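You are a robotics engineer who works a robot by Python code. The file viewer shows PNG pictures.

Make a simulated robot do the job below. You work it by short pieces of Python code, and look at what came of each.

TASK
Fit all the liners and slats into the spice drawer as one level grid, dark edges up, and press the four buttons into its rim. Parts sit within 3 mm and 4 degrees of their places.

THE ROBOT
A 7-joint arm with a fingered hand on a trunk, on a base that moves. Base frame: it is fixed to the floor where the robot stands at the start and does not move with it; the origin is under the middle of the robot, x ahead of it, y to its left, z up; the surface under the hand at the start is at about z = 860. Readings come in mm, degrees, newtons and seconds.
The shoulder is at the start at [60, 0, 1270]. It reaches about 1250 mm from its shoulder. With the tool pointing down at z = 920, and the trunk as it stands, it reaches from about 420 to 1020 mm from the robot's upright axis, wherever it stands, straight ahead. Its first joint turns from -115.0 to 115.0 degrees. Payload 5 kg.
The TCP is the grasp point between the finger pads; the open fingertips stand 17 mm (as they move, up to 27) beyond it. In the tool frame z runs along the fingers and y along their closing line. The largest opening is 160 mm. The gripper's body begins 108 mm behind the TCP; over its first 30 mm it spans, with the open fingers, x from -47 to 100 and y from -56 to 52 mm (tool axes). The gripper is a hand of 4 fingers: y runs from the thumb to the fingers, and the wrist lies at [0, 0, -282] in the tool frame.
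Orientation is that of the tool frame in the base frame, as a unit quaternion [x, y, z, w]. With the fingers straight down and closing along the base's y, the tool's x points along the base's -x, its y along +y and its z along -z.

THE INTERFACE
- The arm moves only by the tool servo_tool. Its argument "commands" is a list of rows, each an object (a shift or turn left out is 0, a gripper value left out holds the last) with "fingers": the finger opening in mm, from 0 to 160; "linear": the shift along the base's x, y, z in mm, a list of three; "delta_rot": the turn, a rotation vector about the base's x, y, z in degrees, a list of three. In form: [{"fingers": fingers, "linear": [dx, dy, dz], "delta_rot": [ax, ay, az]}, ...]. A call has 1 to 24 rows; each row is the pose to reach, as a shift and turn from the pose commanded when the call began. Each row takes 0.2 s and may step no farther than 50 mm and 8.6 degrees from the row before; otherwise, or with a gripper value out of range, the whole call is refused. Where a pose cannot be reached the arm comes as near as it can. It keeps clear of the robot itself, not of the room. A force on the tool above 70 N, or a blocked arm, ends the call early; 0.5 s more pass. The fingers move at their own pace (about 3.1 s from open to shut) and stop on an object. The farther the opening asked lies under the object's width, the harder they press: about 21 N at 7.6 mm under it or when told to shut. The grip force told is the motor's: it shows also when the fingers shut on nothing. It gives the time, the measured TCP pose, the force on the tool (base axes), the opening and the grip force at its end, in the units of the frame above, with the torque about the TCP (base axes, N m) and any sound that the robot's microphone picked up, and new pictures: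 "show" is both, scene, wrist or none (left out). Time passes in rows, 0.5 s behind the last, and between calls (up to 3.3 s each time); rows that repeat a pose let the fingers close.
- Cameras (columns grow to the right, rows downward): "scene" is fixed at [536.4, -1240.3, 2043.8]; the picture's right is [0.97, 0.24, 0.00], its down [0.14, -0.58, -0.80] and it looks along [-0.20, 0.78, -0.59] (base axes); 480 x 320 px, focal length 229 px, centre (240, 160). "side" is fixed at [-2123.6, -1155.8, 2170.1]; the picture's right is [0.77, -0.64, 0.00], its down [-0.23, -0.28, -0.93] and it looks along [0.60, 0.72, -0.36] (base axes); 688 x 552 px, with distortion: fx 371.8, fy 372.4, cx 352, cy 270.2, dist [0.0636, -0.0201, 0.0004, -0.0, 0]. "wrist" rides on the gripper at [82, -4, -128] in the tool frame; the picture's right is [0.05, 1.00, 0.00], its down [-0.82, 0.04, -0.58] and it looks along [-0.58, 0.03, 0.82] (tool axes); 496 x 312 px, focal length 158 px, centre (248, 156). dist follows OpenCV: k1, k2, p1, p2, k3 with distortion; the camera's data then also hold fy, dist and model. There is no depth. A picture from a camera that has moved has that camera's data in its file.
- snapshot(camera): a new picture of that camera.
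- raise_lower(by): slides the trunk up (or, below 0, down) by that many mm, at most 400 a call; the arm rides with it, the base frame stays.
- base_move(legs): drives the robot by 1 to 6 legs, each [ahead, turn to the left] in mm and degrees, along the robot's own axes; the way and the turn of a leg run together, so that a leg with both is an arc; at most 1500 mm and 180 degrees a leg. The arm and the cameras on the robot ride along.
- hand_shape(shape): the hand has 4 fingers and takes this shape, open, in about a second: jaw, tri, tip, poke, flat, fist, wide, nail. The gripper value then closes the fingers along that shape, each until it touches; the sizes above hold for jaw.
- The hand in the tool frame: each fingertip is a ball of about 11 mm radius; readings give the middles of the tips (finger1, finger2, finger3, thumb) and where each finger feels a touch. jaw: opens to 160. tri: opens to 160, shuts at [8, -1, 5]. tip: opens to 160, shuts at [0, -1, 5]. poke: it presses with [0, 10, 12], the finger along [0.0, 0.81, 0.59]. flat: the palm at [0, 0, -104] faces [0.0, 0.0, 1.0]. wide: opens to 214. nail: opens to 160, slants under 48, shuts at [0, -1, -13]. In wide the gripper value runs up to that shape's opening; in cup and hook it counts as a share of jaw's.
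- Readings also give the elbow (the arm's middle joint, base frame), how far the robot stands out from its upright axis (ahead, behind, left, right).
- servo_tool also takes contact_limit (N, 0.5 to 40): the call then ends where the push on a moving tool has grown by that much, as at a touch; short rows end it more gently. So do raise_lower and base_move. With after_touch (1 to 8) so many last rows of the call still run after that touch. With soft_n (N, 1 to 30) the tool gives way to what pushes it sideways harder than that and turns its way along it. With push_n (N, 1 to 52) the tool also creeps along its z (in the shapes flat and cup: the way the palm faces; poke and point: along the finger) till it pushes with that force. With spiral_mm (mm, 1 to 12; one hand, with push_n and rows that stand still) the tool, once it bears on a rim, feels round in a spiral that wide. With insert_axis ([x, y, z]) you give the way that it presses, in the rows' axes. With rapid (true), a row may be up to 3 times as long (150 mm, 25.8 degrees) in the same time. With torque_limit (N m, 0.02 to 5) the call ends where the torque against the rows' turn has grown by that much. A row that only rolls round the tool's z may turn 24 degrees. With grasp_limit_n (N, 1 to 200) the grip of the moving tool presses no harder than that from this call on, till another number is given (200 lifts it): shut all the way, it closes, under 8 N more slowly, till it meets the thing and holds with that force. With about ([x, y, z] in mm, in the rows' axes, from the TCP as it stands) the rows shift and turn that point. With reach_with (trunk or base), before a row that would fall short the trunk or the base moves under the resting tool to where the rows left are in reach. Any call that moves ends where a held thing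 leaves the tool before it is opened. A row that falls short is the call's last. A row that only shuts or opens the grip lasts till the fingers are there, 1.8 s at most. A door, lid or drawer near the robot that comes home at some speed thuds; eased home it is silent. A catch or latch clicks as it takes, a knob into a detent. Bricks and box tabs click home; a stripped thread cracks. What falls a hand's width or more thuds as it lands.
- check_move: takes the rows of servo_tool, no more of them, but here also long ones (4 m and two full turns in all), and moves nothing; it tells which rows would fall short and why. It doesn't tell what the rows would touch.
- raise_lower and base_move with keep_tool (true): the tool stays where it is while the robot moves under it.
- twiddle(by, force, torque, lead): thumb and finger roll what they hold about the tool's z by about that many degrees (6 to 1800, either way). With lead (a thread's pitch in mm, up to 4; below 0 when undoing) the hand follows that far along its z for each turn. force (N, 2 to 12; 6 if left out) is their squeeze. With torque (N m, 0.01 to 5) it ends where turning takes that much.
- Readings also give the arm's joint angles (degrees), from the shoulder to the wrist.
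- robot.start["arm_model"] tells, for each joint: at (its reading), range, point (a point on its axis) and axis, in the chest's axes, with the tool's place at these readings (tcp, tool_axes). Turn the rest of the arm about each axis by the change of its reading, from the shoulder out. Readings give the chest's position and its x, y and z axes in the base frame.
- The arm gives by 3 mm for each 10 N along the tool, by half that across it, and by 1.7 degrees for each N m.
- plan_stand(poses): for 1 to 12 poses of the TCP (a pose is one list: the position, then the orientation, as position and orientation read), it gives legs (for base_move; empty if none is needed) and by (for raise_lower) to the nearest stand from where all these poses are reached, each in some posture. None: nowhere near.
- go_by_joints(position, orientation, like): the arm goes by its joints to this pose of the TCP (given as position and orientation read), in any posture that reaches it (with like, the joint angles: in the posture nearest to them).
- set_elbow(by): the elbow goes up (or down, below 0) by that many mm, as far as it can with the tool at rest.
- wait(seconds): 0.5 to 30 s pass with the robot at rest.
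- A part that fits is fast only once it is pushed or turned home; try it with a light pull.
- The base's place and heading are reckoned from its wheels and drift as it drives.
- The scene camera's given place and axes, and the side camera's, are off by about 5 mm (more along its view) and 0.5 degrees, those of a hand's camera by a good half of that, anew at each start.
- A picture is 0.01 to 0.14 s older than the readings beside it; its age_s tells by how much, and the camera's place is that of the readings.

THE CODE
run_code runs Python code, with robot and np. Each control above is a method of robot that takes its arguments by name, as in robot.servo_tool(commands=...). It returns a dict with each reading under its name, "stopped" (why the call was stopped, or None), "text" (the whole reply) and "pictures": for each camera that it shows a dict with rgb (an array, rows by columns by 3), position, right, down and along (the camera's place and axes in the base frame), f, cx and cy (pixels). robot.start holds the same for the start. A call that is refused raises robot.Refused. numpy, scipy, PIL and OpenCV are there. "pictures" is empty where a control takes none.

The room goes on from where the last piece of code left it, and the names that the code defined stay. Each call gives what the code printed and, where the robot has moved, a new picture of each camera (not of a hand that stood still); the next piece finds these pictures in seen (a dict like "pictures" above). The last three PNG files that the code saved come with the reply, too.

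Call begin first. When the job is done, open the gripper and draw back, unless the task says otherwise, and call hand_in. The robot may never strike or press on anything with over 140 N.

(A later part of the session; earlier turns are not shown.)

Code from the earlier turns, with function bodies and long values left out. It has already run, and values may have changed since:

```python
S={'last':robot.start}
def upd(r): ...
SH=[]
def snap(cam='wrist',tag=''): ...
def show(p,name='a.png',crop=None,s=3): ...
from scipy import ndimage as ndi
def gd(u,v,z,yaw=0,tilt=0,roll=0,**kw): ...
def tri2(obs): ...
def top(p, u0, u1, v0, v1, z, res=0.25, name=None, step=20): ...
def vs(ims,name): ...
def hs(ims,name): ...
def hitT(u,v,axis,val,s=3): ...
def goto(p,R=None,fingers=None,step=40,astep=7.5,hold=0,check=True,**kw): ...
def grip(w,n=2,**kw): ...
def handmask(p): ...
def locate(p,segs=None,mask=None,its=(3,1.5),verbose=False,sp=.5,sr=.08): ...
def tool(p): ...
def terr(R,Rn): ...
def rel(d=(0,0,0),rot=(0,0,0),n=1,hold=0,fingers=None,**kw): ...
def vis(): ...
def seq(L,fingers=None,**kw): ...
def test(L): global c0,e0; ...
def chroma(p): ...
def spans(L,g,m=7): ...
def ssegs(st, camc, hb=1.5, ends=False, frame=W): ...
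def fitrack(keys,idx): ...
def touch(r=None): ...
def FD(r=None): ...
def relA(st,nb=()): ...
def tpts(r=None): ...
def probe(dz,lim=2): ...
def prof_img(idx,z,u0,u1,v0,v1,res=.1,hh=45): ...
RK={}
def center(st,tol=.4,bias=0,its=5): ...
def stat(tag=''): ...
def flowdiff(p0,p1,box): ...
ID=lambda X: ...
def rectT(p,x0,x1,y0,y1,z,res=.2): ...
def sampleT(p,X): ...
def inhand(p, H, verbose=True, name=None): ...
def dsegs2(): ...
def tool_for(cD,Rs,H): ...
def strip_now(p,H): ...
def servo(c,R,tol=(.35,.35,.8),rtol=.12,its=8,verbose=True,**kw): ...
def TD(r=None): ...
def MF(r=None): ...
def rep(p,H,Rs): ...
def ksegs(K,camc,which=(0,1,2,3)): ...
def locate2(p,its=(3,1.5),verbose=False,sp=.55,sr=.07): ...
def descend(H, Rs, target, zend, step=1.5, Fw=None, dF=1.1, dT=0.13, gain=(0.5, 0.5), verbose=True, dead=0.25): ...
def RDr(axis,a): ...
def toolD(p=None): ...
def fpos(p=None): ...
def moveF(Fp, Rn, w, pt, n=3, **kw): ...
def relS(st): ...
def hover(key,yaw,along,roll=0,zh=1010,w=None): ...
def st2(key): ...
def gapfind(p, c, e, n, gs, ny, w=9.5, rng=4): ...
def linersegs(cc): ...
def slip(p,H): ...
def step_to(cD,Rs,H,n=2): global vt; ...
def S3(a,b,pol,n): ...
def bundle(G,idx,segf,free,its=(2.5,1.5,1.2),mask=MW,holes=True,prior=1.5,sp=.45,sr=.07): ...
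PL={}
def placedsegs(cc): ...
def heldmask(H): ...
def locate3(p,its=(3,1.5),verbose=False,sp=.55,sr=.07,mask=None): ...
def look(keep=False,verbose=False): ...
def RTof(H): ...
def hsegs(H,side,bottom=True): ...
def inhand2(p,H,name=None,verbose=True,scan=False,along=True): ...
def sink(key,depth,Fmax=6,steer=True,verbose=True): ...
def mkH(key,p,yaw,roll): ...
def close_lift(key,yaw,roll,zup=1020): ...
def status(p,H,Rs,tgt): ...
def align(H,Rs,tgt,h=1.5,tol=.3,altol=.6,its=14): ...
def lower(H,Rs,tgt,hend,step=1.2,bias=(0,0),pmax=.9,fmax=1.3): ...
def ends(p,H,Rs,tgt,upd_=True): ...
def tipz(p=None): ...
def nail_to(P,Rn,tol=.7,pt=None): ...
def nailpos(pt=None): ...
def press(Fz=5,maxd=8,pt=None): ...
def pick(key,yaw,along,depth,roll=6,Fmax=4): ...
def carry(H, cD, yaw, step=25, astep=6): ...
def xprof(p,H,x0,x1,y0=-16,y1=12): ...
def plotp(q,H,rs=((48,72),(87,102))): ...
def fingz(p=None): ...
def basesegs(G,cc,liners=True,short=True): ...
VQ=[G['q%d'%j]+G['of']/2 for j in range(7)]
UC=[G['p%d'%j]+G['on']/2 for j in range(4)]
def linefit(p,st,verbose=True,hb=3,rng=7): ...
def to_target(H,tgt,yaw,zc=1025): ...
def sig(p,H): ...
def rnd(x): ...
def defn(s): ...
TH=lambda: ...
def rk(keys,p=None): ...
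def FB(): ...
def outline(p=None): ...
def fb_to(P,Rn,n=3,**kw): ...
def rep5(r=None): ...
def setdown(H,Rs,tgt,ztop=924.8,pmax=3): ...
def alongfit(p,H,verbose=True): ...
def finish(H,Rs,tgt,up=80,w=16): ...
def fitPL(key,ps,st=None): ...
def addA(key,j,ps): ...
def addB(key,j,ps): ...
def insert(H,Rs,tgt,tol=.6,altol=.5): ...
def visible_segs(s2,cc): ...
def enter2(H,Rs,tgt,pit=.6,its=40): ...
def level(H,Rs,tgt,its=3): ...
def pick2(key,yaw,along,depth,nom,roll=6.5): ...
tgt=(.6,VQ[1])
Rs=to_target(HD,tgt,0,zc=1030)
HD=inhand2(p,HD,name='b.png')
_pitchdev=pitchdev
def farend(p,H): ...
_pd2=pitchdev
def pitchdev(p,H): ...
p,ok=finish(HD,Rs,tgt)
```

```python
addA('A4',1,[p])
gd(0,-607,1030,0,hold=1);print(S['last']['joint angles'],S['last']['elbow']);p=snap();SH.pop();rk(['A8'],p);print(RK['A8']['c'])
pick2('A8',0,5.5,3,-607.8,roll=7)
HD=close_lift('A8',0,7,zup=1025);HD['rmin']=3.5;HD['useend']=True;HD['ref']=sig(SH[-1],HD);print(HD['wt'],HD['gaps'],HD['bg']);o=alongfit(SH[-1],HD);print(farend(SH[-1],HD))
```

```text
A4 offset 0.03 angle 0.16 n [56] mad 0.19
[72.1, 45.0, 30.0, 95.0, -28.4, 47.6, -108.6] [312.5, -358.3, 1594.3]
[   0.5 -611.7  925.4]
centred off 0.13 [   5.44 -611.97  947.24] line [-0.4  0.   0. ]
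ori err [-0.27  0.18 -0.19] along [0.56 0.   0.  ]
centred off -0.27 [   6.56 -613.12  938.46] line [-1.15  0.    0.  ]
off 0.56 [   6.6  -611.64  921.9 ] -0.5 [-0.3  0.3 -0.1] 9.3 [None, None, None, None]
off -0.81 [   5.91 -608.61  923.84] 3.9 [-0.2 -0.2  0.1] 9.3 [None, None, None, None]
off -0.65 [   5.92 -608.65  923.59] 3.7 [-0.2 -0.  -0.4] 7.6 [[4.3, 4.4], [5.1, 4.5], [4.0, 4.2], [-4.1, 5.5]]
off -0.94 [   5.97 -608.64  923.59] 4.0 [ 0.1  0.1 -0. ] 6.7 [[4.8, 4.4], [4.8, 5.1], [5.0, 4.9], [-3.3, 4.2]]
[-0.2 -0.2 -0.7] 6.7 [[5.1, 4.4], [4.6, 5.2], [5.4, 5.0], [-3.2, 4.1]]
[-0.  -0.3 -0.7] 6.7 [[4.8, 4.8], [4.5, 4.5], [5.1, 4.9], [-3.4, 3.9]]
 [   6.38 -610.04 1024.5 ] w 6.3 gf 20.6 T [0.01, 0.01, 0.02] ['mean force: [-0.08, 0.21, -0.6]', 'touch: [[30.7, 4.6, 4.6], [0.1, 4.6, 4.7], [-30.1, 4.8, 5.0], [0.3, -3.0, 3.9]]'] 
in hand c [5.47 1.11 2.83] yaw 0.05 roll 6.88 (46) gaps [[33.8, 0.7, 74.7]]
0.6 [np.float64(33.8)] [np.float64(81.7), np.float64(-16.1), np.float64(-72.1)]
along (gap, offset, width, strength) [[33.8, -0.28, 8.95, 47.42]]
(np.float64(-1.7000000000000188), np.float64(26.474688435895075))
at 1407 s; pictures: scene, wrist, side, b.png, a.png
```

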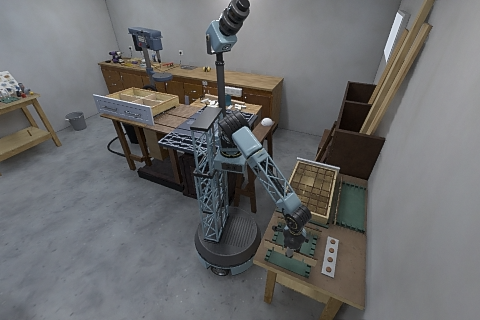

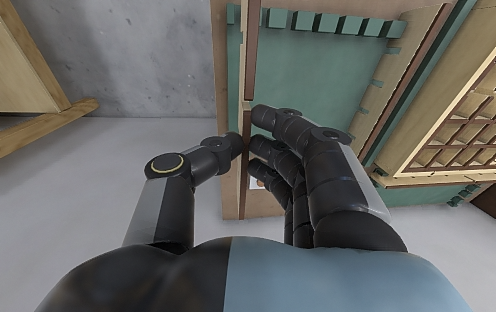

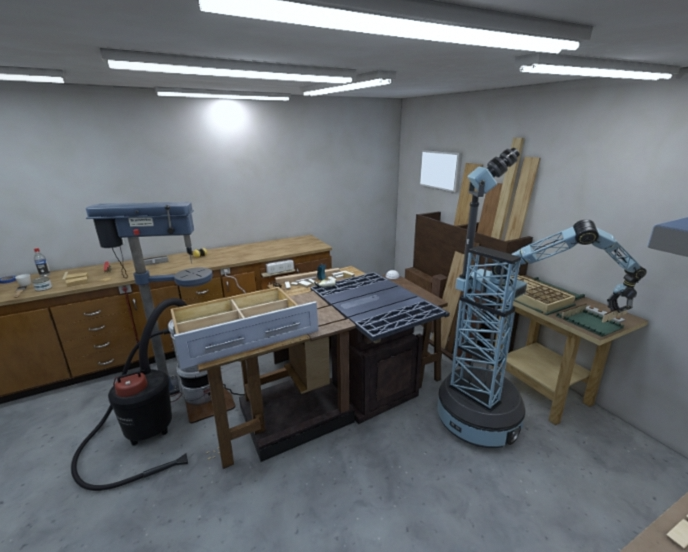

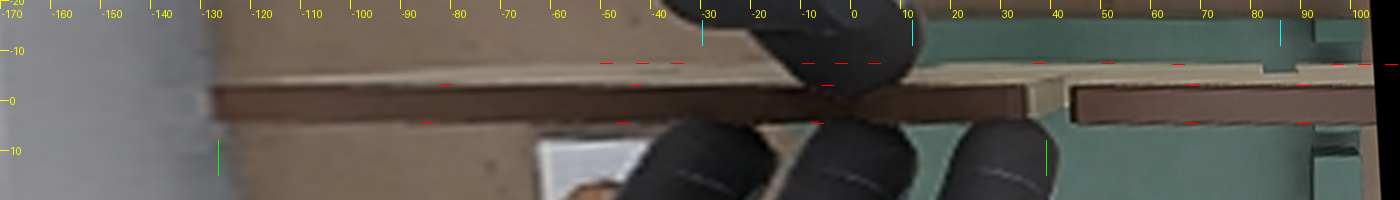

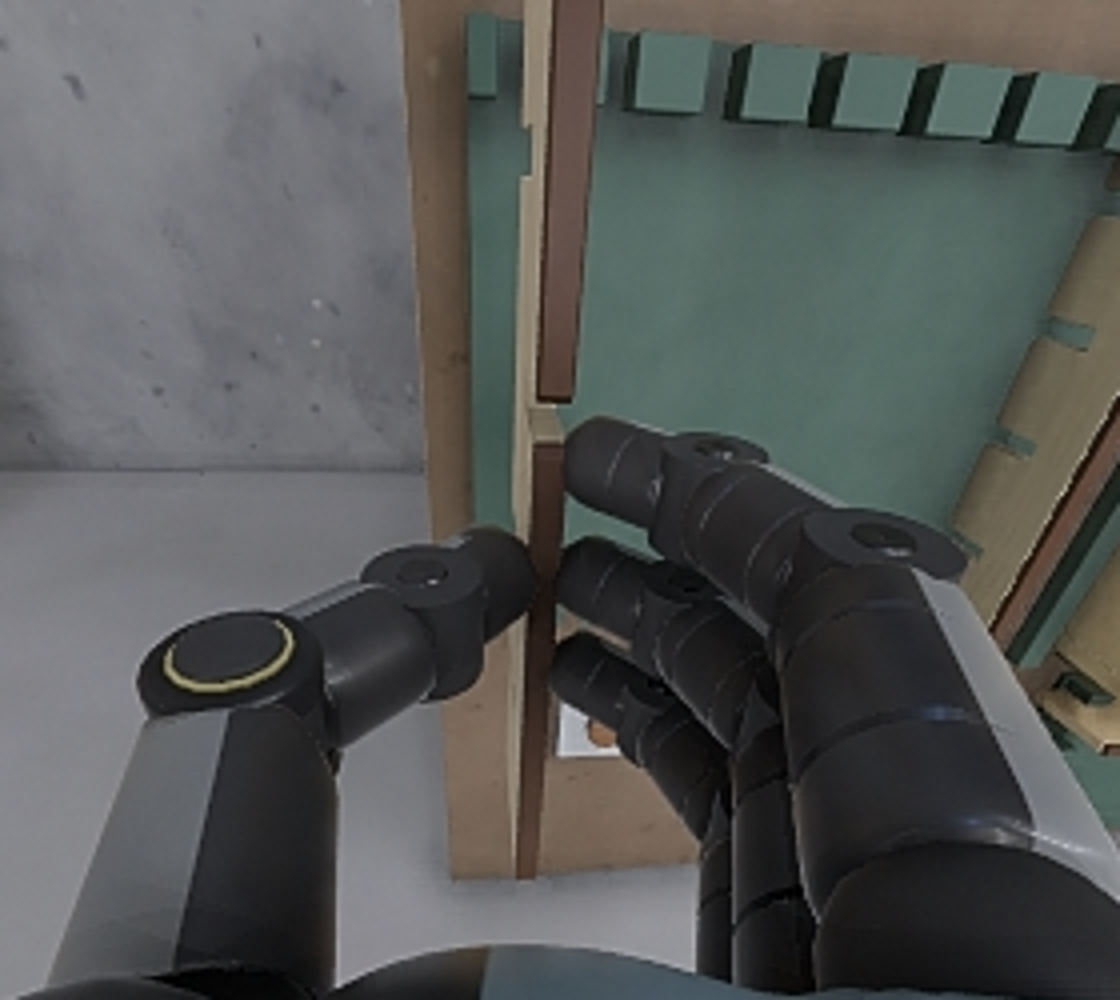

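```python
HD['c'][0]=5.55;HD['c'][2]=1.6;S['H']=HD
tgt=(.6,VQ[5])
carry(HD,[0,-150,1030],0);upd(robot.set_elbow(by=100));print(S['last']['joint angles'],S['last']['elbow'])
Rs=to_target(HD,tgt,0,zc=1025)
p=look(True,True);HD=inhand2(p,HD,name='b.png');S['H']=HD;HD['ref']=sig(p,HD);o=alongfit(p,HD);print(farend(p,HD))
HD['c'][0]+=o[0][1]
e,c,R,F,T,pd=status(p,HD,Rs,tgt);show(p,'a.png',None,2)
```

```text
joints [43.7, 33.0, 35.1, 120.2, -20.9, 33.8, -74.4] elbow [412.0, -191.6, 1664.9]
[31.2, 29.6, 19.6, 120.3, -5.5, 31.7, -88.2] [423.2, -134.0, 1680.1]
joints [3.5, 33.5, 18.1, 113.8, -6.9, 31.6, -61.5] elbow [489.0, -5.2, 1662.7]
locate n 429 18 1 dv [-0.23 -0.11  0.58  0.05  0.15  0.09] sd [0.21 0.15 0.07 0.03 0.05 0.02] mad 0.14
in hand c [5.55 0.83 1.6 ] yaw -0.02 roll 5.77 (11) gaps [[33.8, 0.8, 92.7]]
along (gap, offset, width, strength) [[33.8, -0.3, 9.4, 60.3]]
(np.float64(0.29999999999997407), np.float64(8.400820063627695))
lat -0.06  0.16 al  1.26 h  13.0  12.3 | top 1003.8 rot [-1.21  0.14 -0.05] | F  0.0  0.3 up -0.3 Tp -0.03 Ty  0.00 | pit -0.1(8.5) yaw -0.03 roll 5.7(11)
at 1417 s; pictures: scene, wrist, side, b.png, a.png
```

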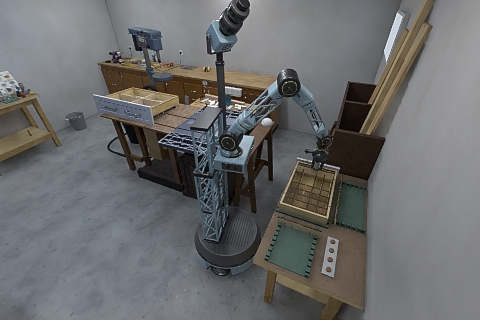

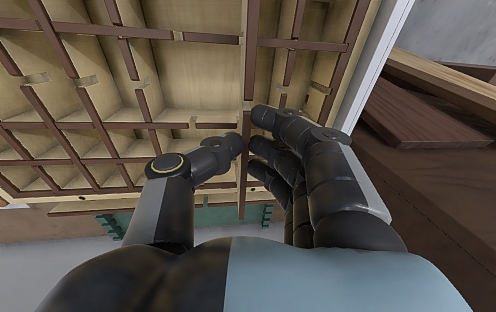

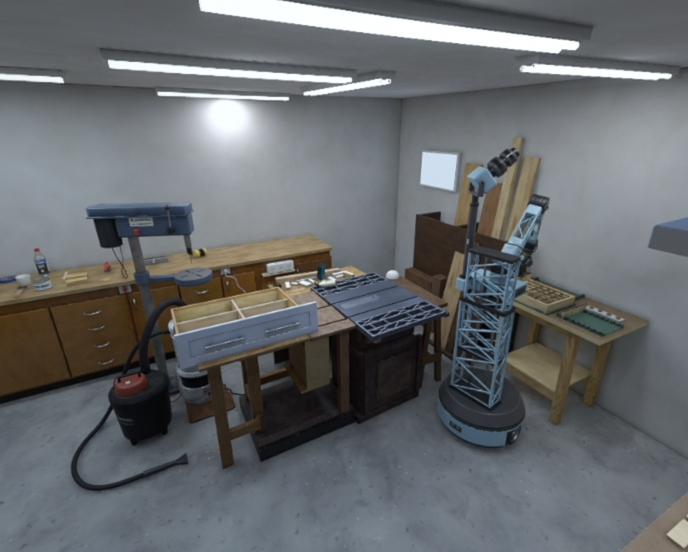

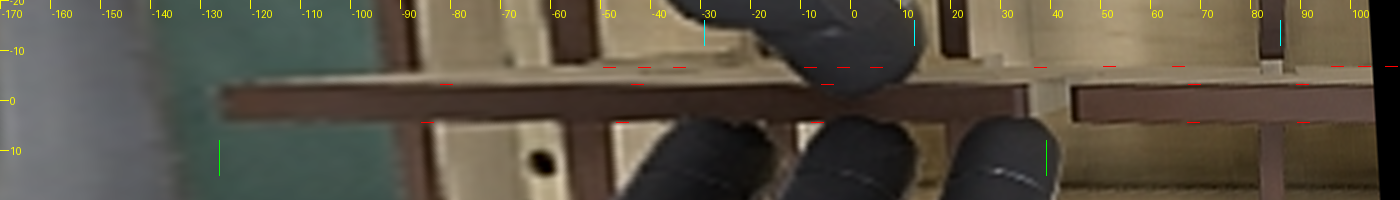

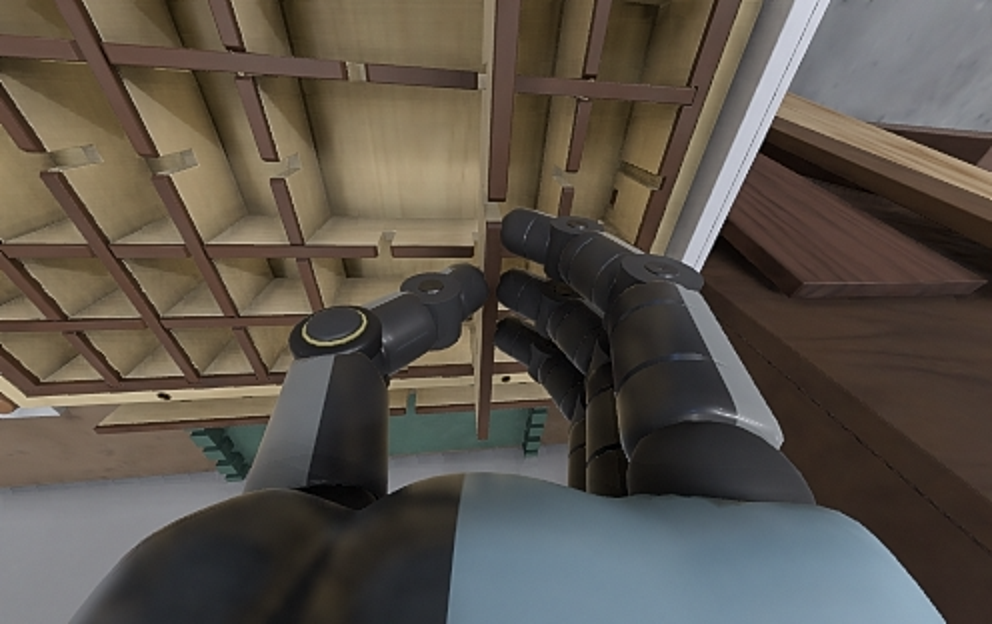

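```python
def insertE(H,Rs,tgt):
    p,ok=align(H,Rs,tgt,h=2,tol=.6,altol=.5);print('aligned',ok,'pitch %.2f'%H['pitch'])
    if not ok: return p,False
    p,ok=lower(H,Rs,tgt,-9,pmax=1.3);print('entered',ok)
    if not ok: return p,False
    H['nopitch']=True
    return finish(H,Rs,tgt)
p,ok=insertE(HD,Rs,tgt);show(p,'a.png',None,2)
top(p,-155,155,72,152,931.2,.25,'b.png',step=20)
```

```text
lat -0.06  0.17 al  1.27 h  13.0  12.3 | top 1003.8 rot [-1.22  0.14 -0.05] | F  0.0  0.3 up -0.3 Tp -0.03 Ty  0.00 | pit -0.1(9.2) yaw -0.03 roll 5.7(11)
lat  0.27  0.64 al  0.44 h   4.4   3.4 | top 995.1 rot [-0.08  0.22 -0.08] | F -0.3 -0.2 up -0.2 Tp  0.01 Ty  0.00 | pit -0.2(11.3) yaw -0.03 roll 5.7(9)
lat  0.54  0.91 al  0.23 h   2.9   2.0 | top 993.6 rot [-0.1   0.2  -0.08] | F -0.1 -0.5 up -0.3 Tp  0.02 Ty  0.03 | pit -0.2(11.4) yaw -0.02 roll 5.7(9)
lat -0.40  0.03 al  0.52 h   3.0   2.0 | top 993.7 rot [-0.13  0.21 -0.09] | F -0.1 -0.3 up  0.0 Tp  0.00 Ty  0.02 | pit -0.2(11.4) yaw -0.03 roll 5.7(9)
lat -0.43  0.04 al  0.48 h   3.0   2.0 | top 993.7 rot [-0.15  0.2  -0.1 ] | F  0.3  0.2 up -0.4 Tp  0.03 Ty  0.00 | pit -0.2(10.9) yaw -0.04 roll 5.6(9)
aligned True pitch 0.00
lat -0.41  0.01 al  0.48 h   3.0   2.0 | top 993.7 rot [-0.15  0.2  -0.09] | F  0.3  0.2 up -0.4 Tp  0.03 Ty  0.00 | pit -0.2(10.7) yaw -0.03 roll 5.6(8)
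lat -0.12  0.29 al  0.21 h   2.1   1.3 | top 992.9 rot [-0.14  0.19 -0.09] | F -0.0  0.0 up -0.1 Tp -0.00 Ty -0.03 | pit -0.2(11.4) yaw -0.03 roll 5.7(8)
lat  0.20  0.59 al -0.13 h   1.3   0.5 | top 992.1 rot [-0.16  0.19 -0.08] | F  0.2  0.1 up -0.2 Tp  0.03 Ty -0.02 | pit -0.2(10.6) yaw -0.03 roll 5.6(8)
lat  0.58  0.90 al -0.38 h   0.5  -0.3 | top 991.3 rot [-0.15  0.19 -0.07] | F  0.0 -0.2 up -0.1 Tp  0.02 Ty  0.00 | pit -0.2(11.2) yaw -0.03 roll 5.6(8)
lat  0.19  0.58 al  0.50 h  -0.8  -1.7 | top 989.9 rot [-0.13  0.19 -0.09] | F -0.0  0.1 up -0.3 Tp  0.00 Ty  0.02 | pit -0.2(9.5) yaw -0.02 roll 5.7(8)
lat -0.60 -0.19 al -0.08 h  -2.2  -3.1 | top 988.5 rot [-0.12  0.19 -0.09] | F -0.3  0.1 up -0.4 Tp -0.01 Ty  0.04 | pit -0.2(10.2) yaw -0.03 roll 5.7(8)
lat -0.21  0.21 al -0.45 h  -4.0  -4.9 | top 986.8 rot [-0.16  0.18 -0.09] | F  0.4 -0.3 up  0.1 Tp -0.02 Ty  0.01 | pit -0.2(9.8) yaw -0.03 roll 5.6(8)
lat -0.03  0.31 al -0.52 h  -5.4  -6.3 | top 985.4 rot [-0.17  0.2  -0.08] | F  0.1  0.1 up -0.5 Tp  0.01 Ty  0.00 | pit -0.2(9.5) yaw -0.03 roll 5.6(7)
lat -0.28  0.12 al  0.35 h  -6.1  -7.1 | top 984.6 rot [-0.16  0.2  -0.09] | F -0.0 -0.0 up -0.0 Tp  0.03 Ty  0.01 | pit -0.2(8.7) yaw -0.02 roll 5.6(7)
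lat -0.03  0.36 al  0.07 h  -7.3  -8.2 | top 983.5 rot [-0.12  0.2  -0.09] | F  0.1  0.3 up -0.0 Tp -0.05 Ty  0.00 | pit -0.2(8.8) yaw -0.03 roll 5.7(6)
lat -0.23  0.32 al -0.14 h  -8.7  -9.7 | top 982.0 rot [ 0.12  0.21 -0.12] | F  0.1 -0.4 up  0.2 Tp -0.02 Ty  0.02 | pit -0.2(9.1) yaw -0.05 roll 5.9(6)
entered True
lat -0.23  0.32 al -0.13 h  -8.7  -9.7 | top 982.0 rot [ 0.12  0.21 -0.12] | F  0.1 -0.4 up  0.2 Tp -0.02 Ty  0.02 | pit 0.0(0.0) yaw -0.05 roll 5.9(7)
lat -0.76 -0.28 al -0.69 h -12.0 -13.0 | top 978.7 rot [-0.1   0.21 -0.11] | F -0.1 -0.0 up -0.7 Tp -0.03 Ty -0.01 | pit 0.0(0.0) yaw -0.03 roll 5.7(7)
lat -0.36 -0.06 al  0.11 h -15.2 -16.2 | top 975.5 rot [-0.1   0.21 -0.07] | F -0.2 -0.2 up -0.2 Tp -0.03 Ty  0.00 | pit 0.0(0.0) yaw -0.01 roll 5.7(9)
lat -0.36  0.03 al  0.52 h -18.8 -19.7 | top 971.9 rot [-0.19  0.18 -0.09] | F -0.4 -0.0 up -0.1 Tp -0.03 Ty  0.00 | pit 0.0(0.0) yaw -0.02 roll 5.6(9)
lat -0.22  0.34 al  0.25 h -23.1 -24.0 | top 967.7 rot [-0.1   0.19 -0.12] | F -0.1 -0.2 up -0.3 Tp  0.02 Ty  0.00 | pit 0.0(0.0) yaw -0.05 roll 5.7(8)
lat -0.37  0.26 al -0.00 h -26.3 -27.3 | top 964.4 rot [ 0.24  0.21 -0.14] | F -0.1 -0.4 up -0.2 Tp -0.01 Ty  0.02 | pit 0.0(0.0) yaw -0.04 roll 6.0(7)
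lat -0.42  0.33 al  0.62 h -30.0 -31.0 | top 960.7 rot [-0.05  0.2  -0.16] | F -0.6  0.2 up -0.1 Tp  0.01 Ty -0.02 | pit 0.0(0.0) yaw -0.05 roll 5.7(7)
lat -1.22  0.06 al -0.21 h -33.7 -34.7 | top 957.0 rot [-0.31  0.2  -0.28] | F  0.2  0.2 up -0.6 Tp  0.02 Ty -0.01 | pit 0.0(0.0) yaw -0.23 roll 5.5(9)
lat -1.00  0.06 al -0.31 h -36.6 -37.3 | top 954.3 rot [-0.05  0.14 -0.23] | F  0.7 -0.2 up -0.1 Tp  0.02 Ty  0.00 | pit 0.0(0.0) yaw -0.18 roll 5.7(9)
lat -0.74  0.08 al -0.31 h -38.4 -39.1 | top 952.4 rot [-0.01  0.14 -0.18] | F  0.9 -0.4 up  0.1 Tp -0.01 Ty  0.03 | pit 0.0(0.0) yaw -0.13 roll 5.8(9)
True tip z 933.2341022435419
 [  6.88 110.29 954.1 ] w 16.9 gf 0.1 T [-0.03, 0.03, 0.0] ['mean force: [-0.27, -0.05, -0.16]'] 
locate n 468 30 1 dv [0.34 0.17 0.89 0.08 0.08 0.05] sd [0.24 0.16 0.08 0.03 0.05 0.02] mad 0.14
at 1442 s; pictures: scene, wrist, side, a.png, b.png
```

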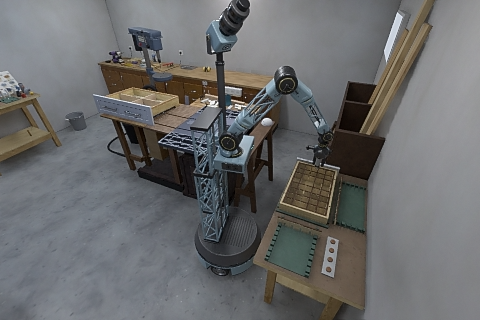

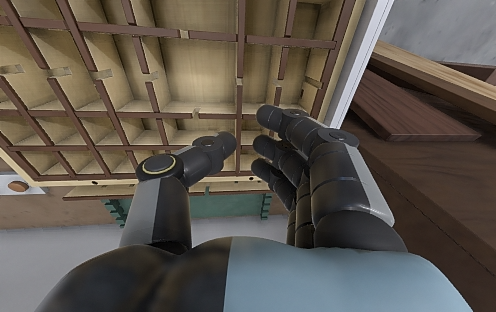

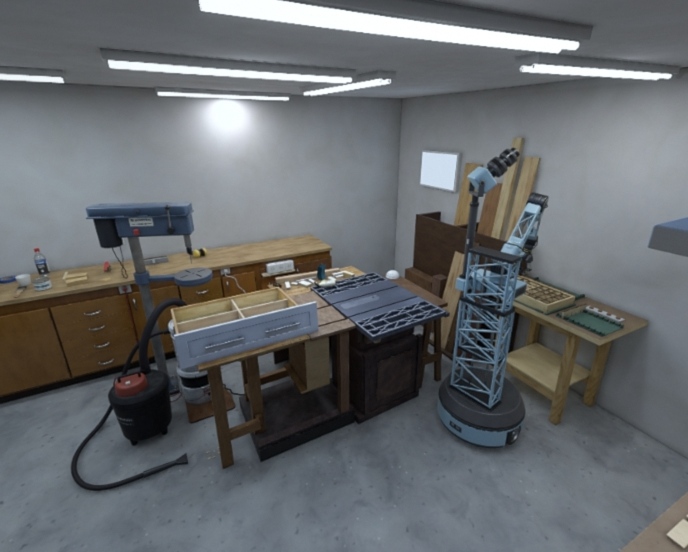

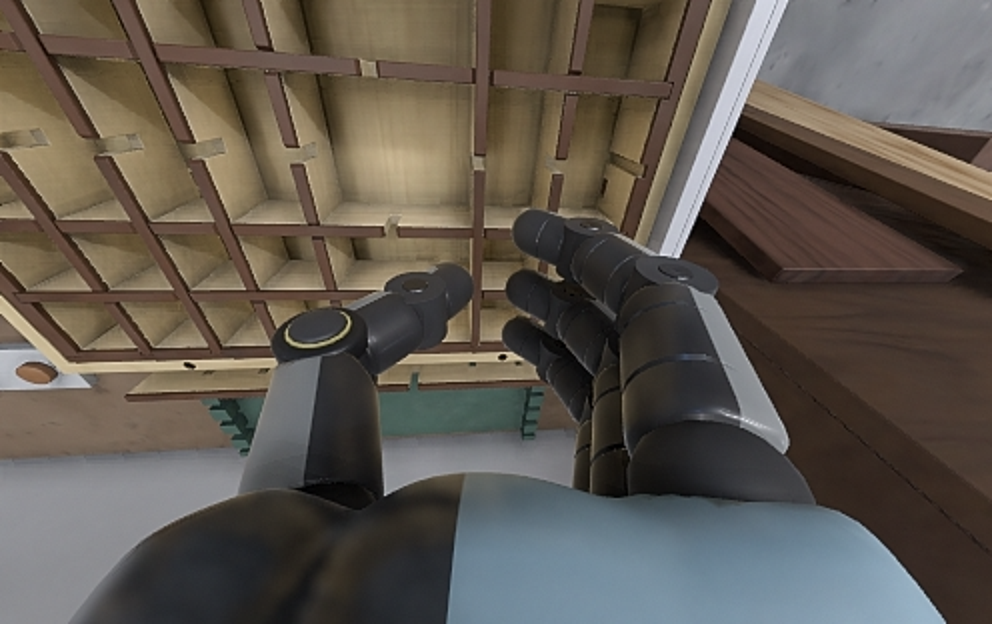

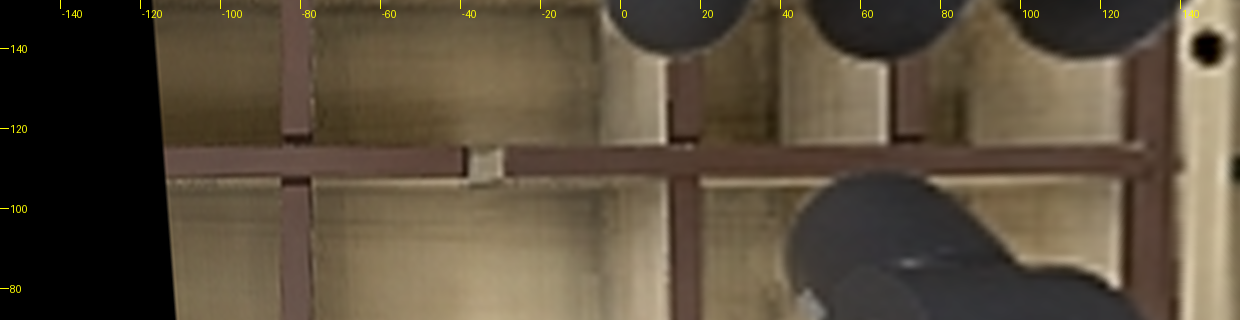

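```python
addA('A8',5,[p])
gd(198,0,1030,-90,hold=1);p=look();print(rk(['B0'],p))
pick2('B0',-90,0,3,200.4,roll=7)
HD=close_lift('B0',-90,7,zup=1025);HD['gaps']=[46.2];HD['rmin']=3.5;HD['ref']=sig(SH[-1],HD);print(HD['wt'],HD['gaps'],HD['bg']);o=alongfit(SH[-1],HD)
```

```text
A8 offset -0.57 angle 0.26 n [49] mad 0.14
[np.float64(196.2)]
centred off -0.24 [195.94  -0.42 948.05] line [0.5 0.  0. ]
ori err [ 0.04 -0.06 -0.06] along [0.   0.42 0.  ]
centred off 0.31 [195.79   0.07 937.37] line [0.1 0.  0. ]
off -0.29 [195.94  -1.11 922.19] 0.5 [0.7 0.  0.1] 10.0 [None, None, None, None]
off -0.06 [200.66  -0.29 922.41] -4.4 [ 0.2 -0.3  0.4] 10.0 [None, None, None, None]
off 0.39 [200.51  -0.26 922.26] -4.7 [-0.   0.2  0. ] 7.7 [[3.8, 4.7], [4.4, 4.8], [4.1, 4.7], [-4.0, 4.4]]
off 0.56 [200.64  -0.22 921.95] -5.0 [-0.1  0.1 -0.2] 6.6 [[5.3, 4.4], [4.6, 5.6], [5.4, 3.9], [-3.5, 4.7]]
[-0.3  0.  -1.6] 6.6 [[5.0, 3.9], [5.3, 4.5], [4.6, 4.5], [-3.5, 4.9]]
[ 0.   0.2 -1.3] 6.6 [[5.7, 3.4], [5.6, 5.1], [4.6, 3.9], [-3.2, 3.8]]
 [ 200.86   -0.21 1026.2 ] w 6.3 gf 21.0 T [0.02, 0.0, -0.03] ['mean force: [-0.09, 0.18, -1.14]', 'touch: [[30.4, 4.6, 4.1], [-0.3, 4.3, 4.5], [-29.6, 4.5, 3.9], [0.4, -3.3, 4.2]]'] 
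in hand c [0.23 0.84 1.03] yaw -0.10 roll 7.68 (84) gaps [[46.7, 0.7, 69.8]]
1.14 [46.2] [np.float64(-175.53998090353357), np.float64(-119.65819933924548), np.float64(-67.71397886101781), np.float64(-7.721373019924858), np.float64(112.1628940442943), np.float64(168.1688529614785)]
along (gap, offset, width, strength) [[46.2, 0.32, 8.85, 62.92]]
at 1469 s; pictures: scene, wrist, side, b.png, a.png
```

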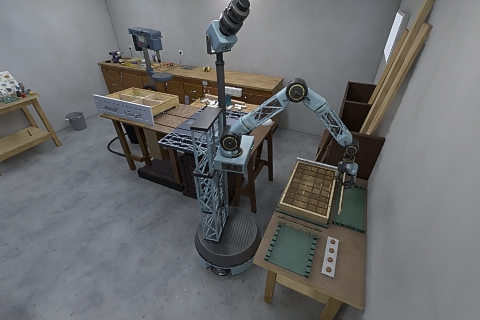

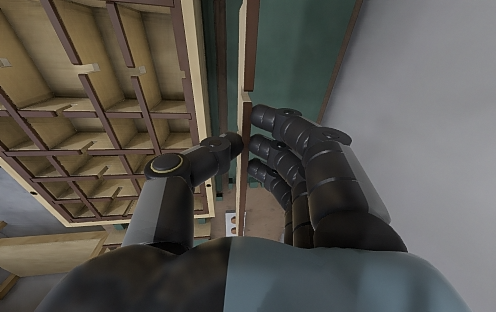

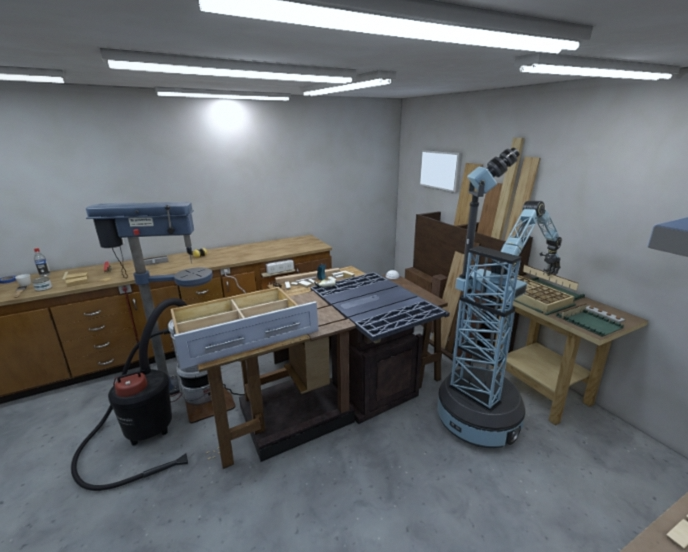

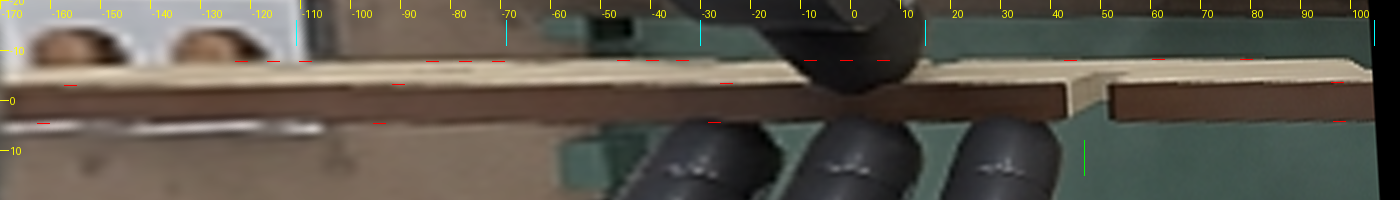

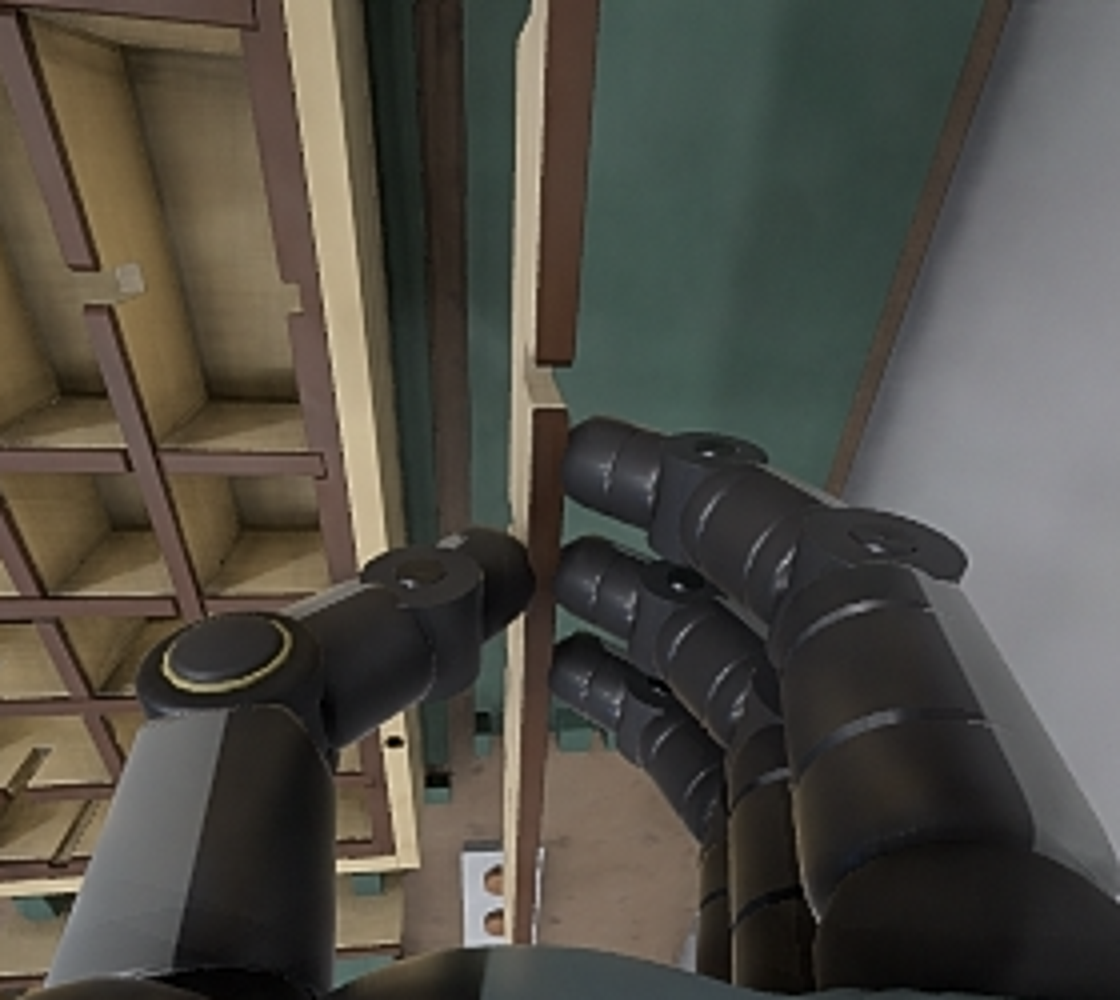

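```python
def lownotch(p,H,g=112.2):
    R=RTof(H).as_matrix();s=np.arange(-3.5,3.01,.05);out=[]
    X=H['c']+(g-4.6+s)[:,None,None]*R[:,0]-H['t']/2*R[:,1]+np.array([42,45,48,51.])[None,:,None]*R[:,2]
    col=np.nanmean(sampleT(p,X),1);ok=np.isfinite(col).all(1);s=s[ok];col=col[ok]
    d=np.linalg.norm(ndi.gaussian_filter1d(col,10,axis=0,order=1),axis=1)*20;k=d.argmax();w=np.clip(d-.6*d[k],0,None)*(np.abs(s-s[k])<1.5)
    return (w@s)/w.sum(),d[k]
HD['c'][0]+=.3;S['H']=HD;print(lownotch(SH[-1],HD))
tgt=(UC[1],.2)
Rs=to_target(HD,tgt,-90,zc=1025)
p=look(True,True);HD=inhand2(p,HD,name='b.png');S['H']=HD;HD['ref']=sig(p,HD);o=alongfit(p,HD);print(lownotch(p,HD))
e,c,R,F,T,pd=status(p,HD,Rs,tgt);show(p,'a.png',None,2);show(p,'c.png',(225,0,275,40),20)
print({k:rnd(v['c']) for k,v in PL.items()})
```

```text
(np.float64(-0.5104198551252471), np.float64(107.07956634520316))
joints [-16.4, 25.5, -12.0, 128.4, 8.9, 19.6, 9.2] elbow [419.8, 60.9, 1697.7]
locate n 357 40 0 dv [-0.26 -0.07  0.72  0.09  0.14  0.12] sd [0.24 0.15 0.11 0.03 0.05 0.02] mad 0.15
in hand c [0.53 0.82 1.03] yaw -0.21 roll 7.25 (60) gaps [[46.2, 1.0, 106.5]]
along (gap, offset, width, strength) [[46.2, 0.02, 8.85, 101.45]]
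(np.float64(-0.3153323512371028), np.float64(72.14887027885655))
lat -2.47  0.94 al  0.97 h  11.6   9.5 | top 1001.7 rot [-0.38  0.27 -0.42] | F -0.0  0.2 up -0.7 Tp -0.01 Ty -0.01 | pit 0.0(1.0) yaw -0.22 roll 7.2(60)
{'A5': [0.6, -7.6, 931.2], 'B5': [17.1, -0.0, 931.2], 'A3': [0.6, -175.4, 931.2], 'A7': [0.6, 168.0, 931.2], 'B3': [-80.6, -0.0, 931.2], 'A0': [0.6, -67.8, 931.2], 'B2': [73.2, -0.0, 931.2], 'A4': [0.6, -119.6, 931.2], 'A8': [0.6, 111.6, 931.2]}
at 1473 s; pictures: scene, wrist, side, b.png, a.png, c.png
```

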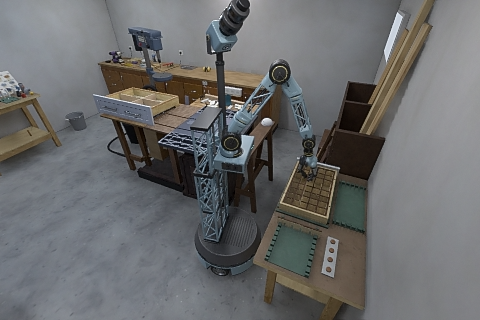

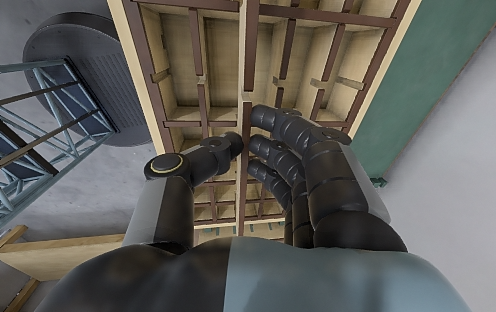

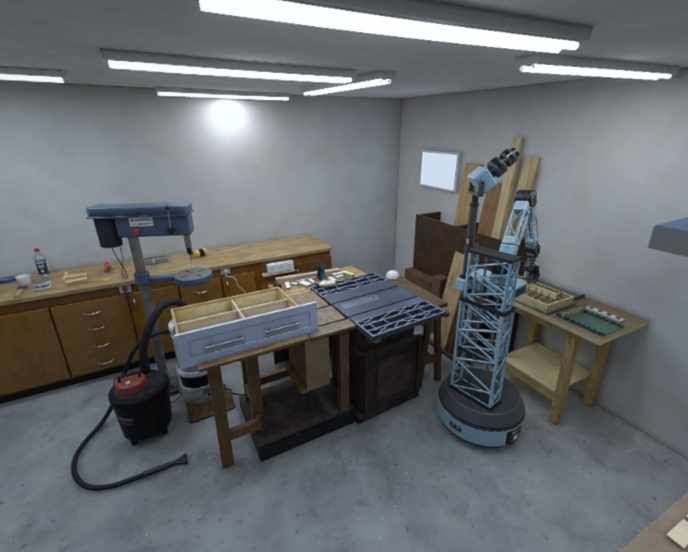

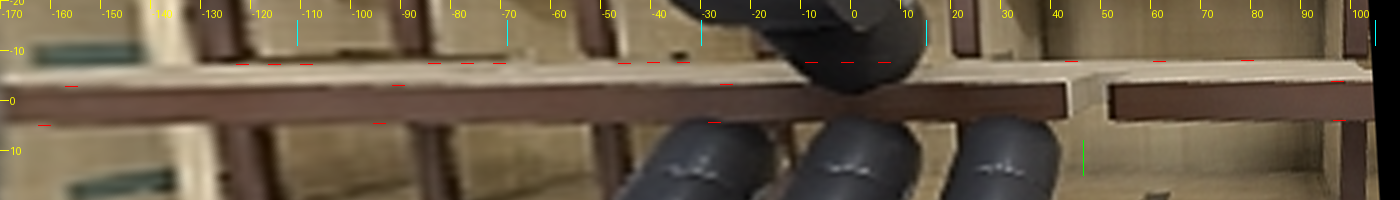

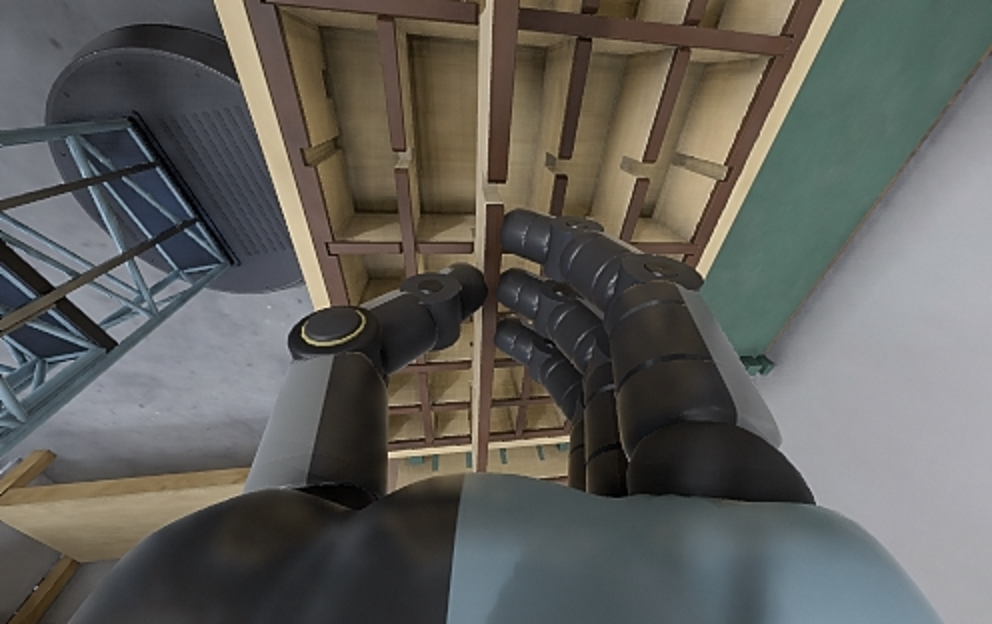

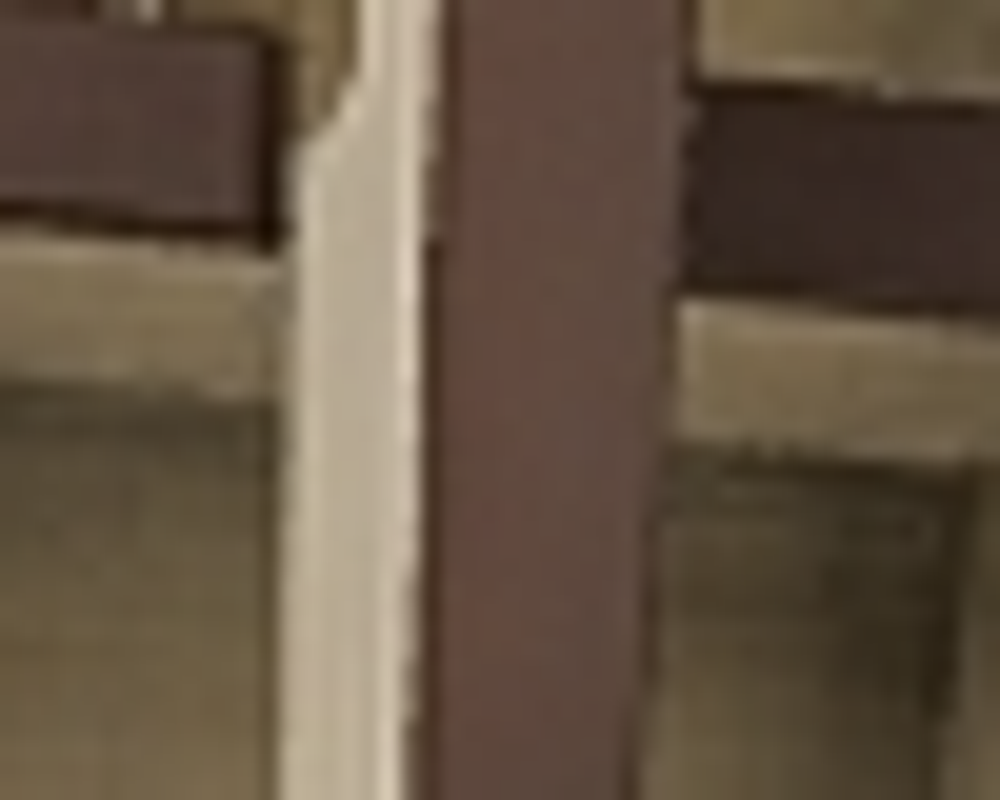

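```python
_pd3=pitchdev
def pitchdev(p,H):
    if H.get('nopitch') or 'lowref' not in H: return _pd3(p,H)
    s,g=lownotch(p,H,H.get('lowg',112.2));return (np.degrees((s-H['lowref'])/46),g) if g>15 else (0.,0.)
HD['lowref']=-.45
p,ok=enter2(HD,Rs,tgt,pit=.6);print('entered',ok)
show(p,'a.png',(110,0,390,250),3)
```

```text
lat -2.47  0.95 al  0.97 h  11.7   9.5 | top 1001.8 rot [-0.37  0.27 -0.42] | F -0.0  0.2 up -0.7 Tp -0.01 Ty -0.01 | pit 0.2(67.8) yaw -0.22 roll 7.2(57)
lat -1.13 -1.64 al -0.25 h   5.4   3.4 | top 995.6 rot [-0.37  0.25  0.06] | F -0.3  0.2 up  0.0 Tp  0.02 Ty -0.01 | pit -0.2(53.6) yaw -0.23 roll 7.2(56)
lat  0.60  0.29 al  0.23 h   8.0   0.6 | top 995.5 rot [-0.62  0.91  0.04] | F  0.5 -0.1 up -0.0 Tp -0.00 Ty -0.01 | pit -0.3(66.7) yaw -0.24 roll 7.2(60)
lat  1.00  0.39 al  0.33 h   9.4   4.7 | top 998.2 rot [0.11 0.58 0.08] | F -0.3  0.3 up  0.2 Tp  0.03 Ty  0.00 | pit 0.1(52.2) yaw -0.23 roll 7.2(62)
lat  1.20  0.68 al  0.56 h   6.6   2.1 | top 995.5 rot [0.11 0.56 0.06] | F -0.1  0.0 up -0.4 Tp  0.03 Ty  0.01 | pit -0.1(63.3) yaw -0.23 roll 7.2(59)
lat -1.07  1.23 al  0.15 h   6.0   1.7 | top 995.0 rot [-0.12  0.52 -0.28] | F  0.3  0.1 up -0.1 Tp -0.02 Ty  0.00 | pit 0.8(62.5) yaw -0.59 roll 7.0(66)
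lat -1.31  1.50 al  0.74 h   8.2  -0.6 | top 995.0 rot [-0.15  1.09 -0.35] | F  0.3  0.1 up -0.1 Tp -0.02 Ty  0.00 | pit 0.0(60.7) yaw -0.59 roll 6.9(63)
lat -3.00  1.16 al  0.30 h   8.7   0.1 | top 995.6 rot [-0.35  1.07 -0.51] | F  0.1  0.1 up -0.3 Tp  0.02 Ty -0.02 | pit 0.3(75.4) yaw -0.75 roll 6.7(61)
lat -3.70  0.44 al  0.02 h   8.3  -0.4 | top 995.1 rot [-0.29  1.07 -0.51] | F  0.0  0.4 up -0.6 Tp -0.00 Ty  0.02 | pit 0.5(101.0) yaw -0.75 roll 6.7(58)
lat -3.04 -2.17 al -0.23 h   7.9  -1.1 | top 994.6 rot [-0.12  1.11 -0.11] | F  0.3 -0.0 up -0.2 Tp  0.02 Ty -0.01 | pit -0.4(112.6) yaw -0.33 roll 6.9(58)
lat -1.65 -1.45 al  0.37 h   7.4  -1.8 | top 994.0 rot [-0.09  1.14 -0.02] | F  0.1  0.0 up -0.2 Tp  0.01 Ty  0.01 | pit -0.0(62.3) yaw -0.25 roll 6.9(61)
lat -0.18 -0.08 al  0.05 h   6.8  -2.3 | top 993.4 rot [-0.09  1.13 -0.01] | F  0.1  0.1 up -0.2 Tp  0.01 Ty -0.01 | pit -0.5(47.7) yaw -0.25 roll 7.0(63)
lat -0.08 -0.03 al  0.22 h   6.2  -2.9 | top 992.8 rot [-0.11  1.11 -0.01] | F -0.1 -0.1 up -0.8 Tp -0.03 Ty  0.00 | pit -0.7(50.6) yaw -0.25 roll 7.0(58)
lat  0.50  0.67 al -0.57 h   4.6  -4.5 | top 991.2 rot [-0.12  1.13 -0.02] | F  0.1  0.2 up -0.2 Tp -0.05 Ty -0.01 | pit -0.5(54.9) yaw -0.25 roll 6.9(59)
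lat  0.24  0.15 al  0.51 h   2.1  -7.0 | top 988.7 rot [-0.1   1.12  0.01] | F  0.2  0.0 up -0.4 Tp  0.02 Ty -0.03 | pit -0.1(38.9) yaw -0.23 roll 6.9(56)
lat -1.20  0.01 al  0.12 h   0.5  -8.5 | top 987.2 rot [-0.19  1.11 -0.15] | F  0.3 -0.1 up -0.5 Tp  0.01 Ty  0.00 | pit 2.1(53.6) yaw -0.37 roll 6.9(60)
CATCH
entered False
at 1486 s; pictures: scene, wrist, side, a.png
```

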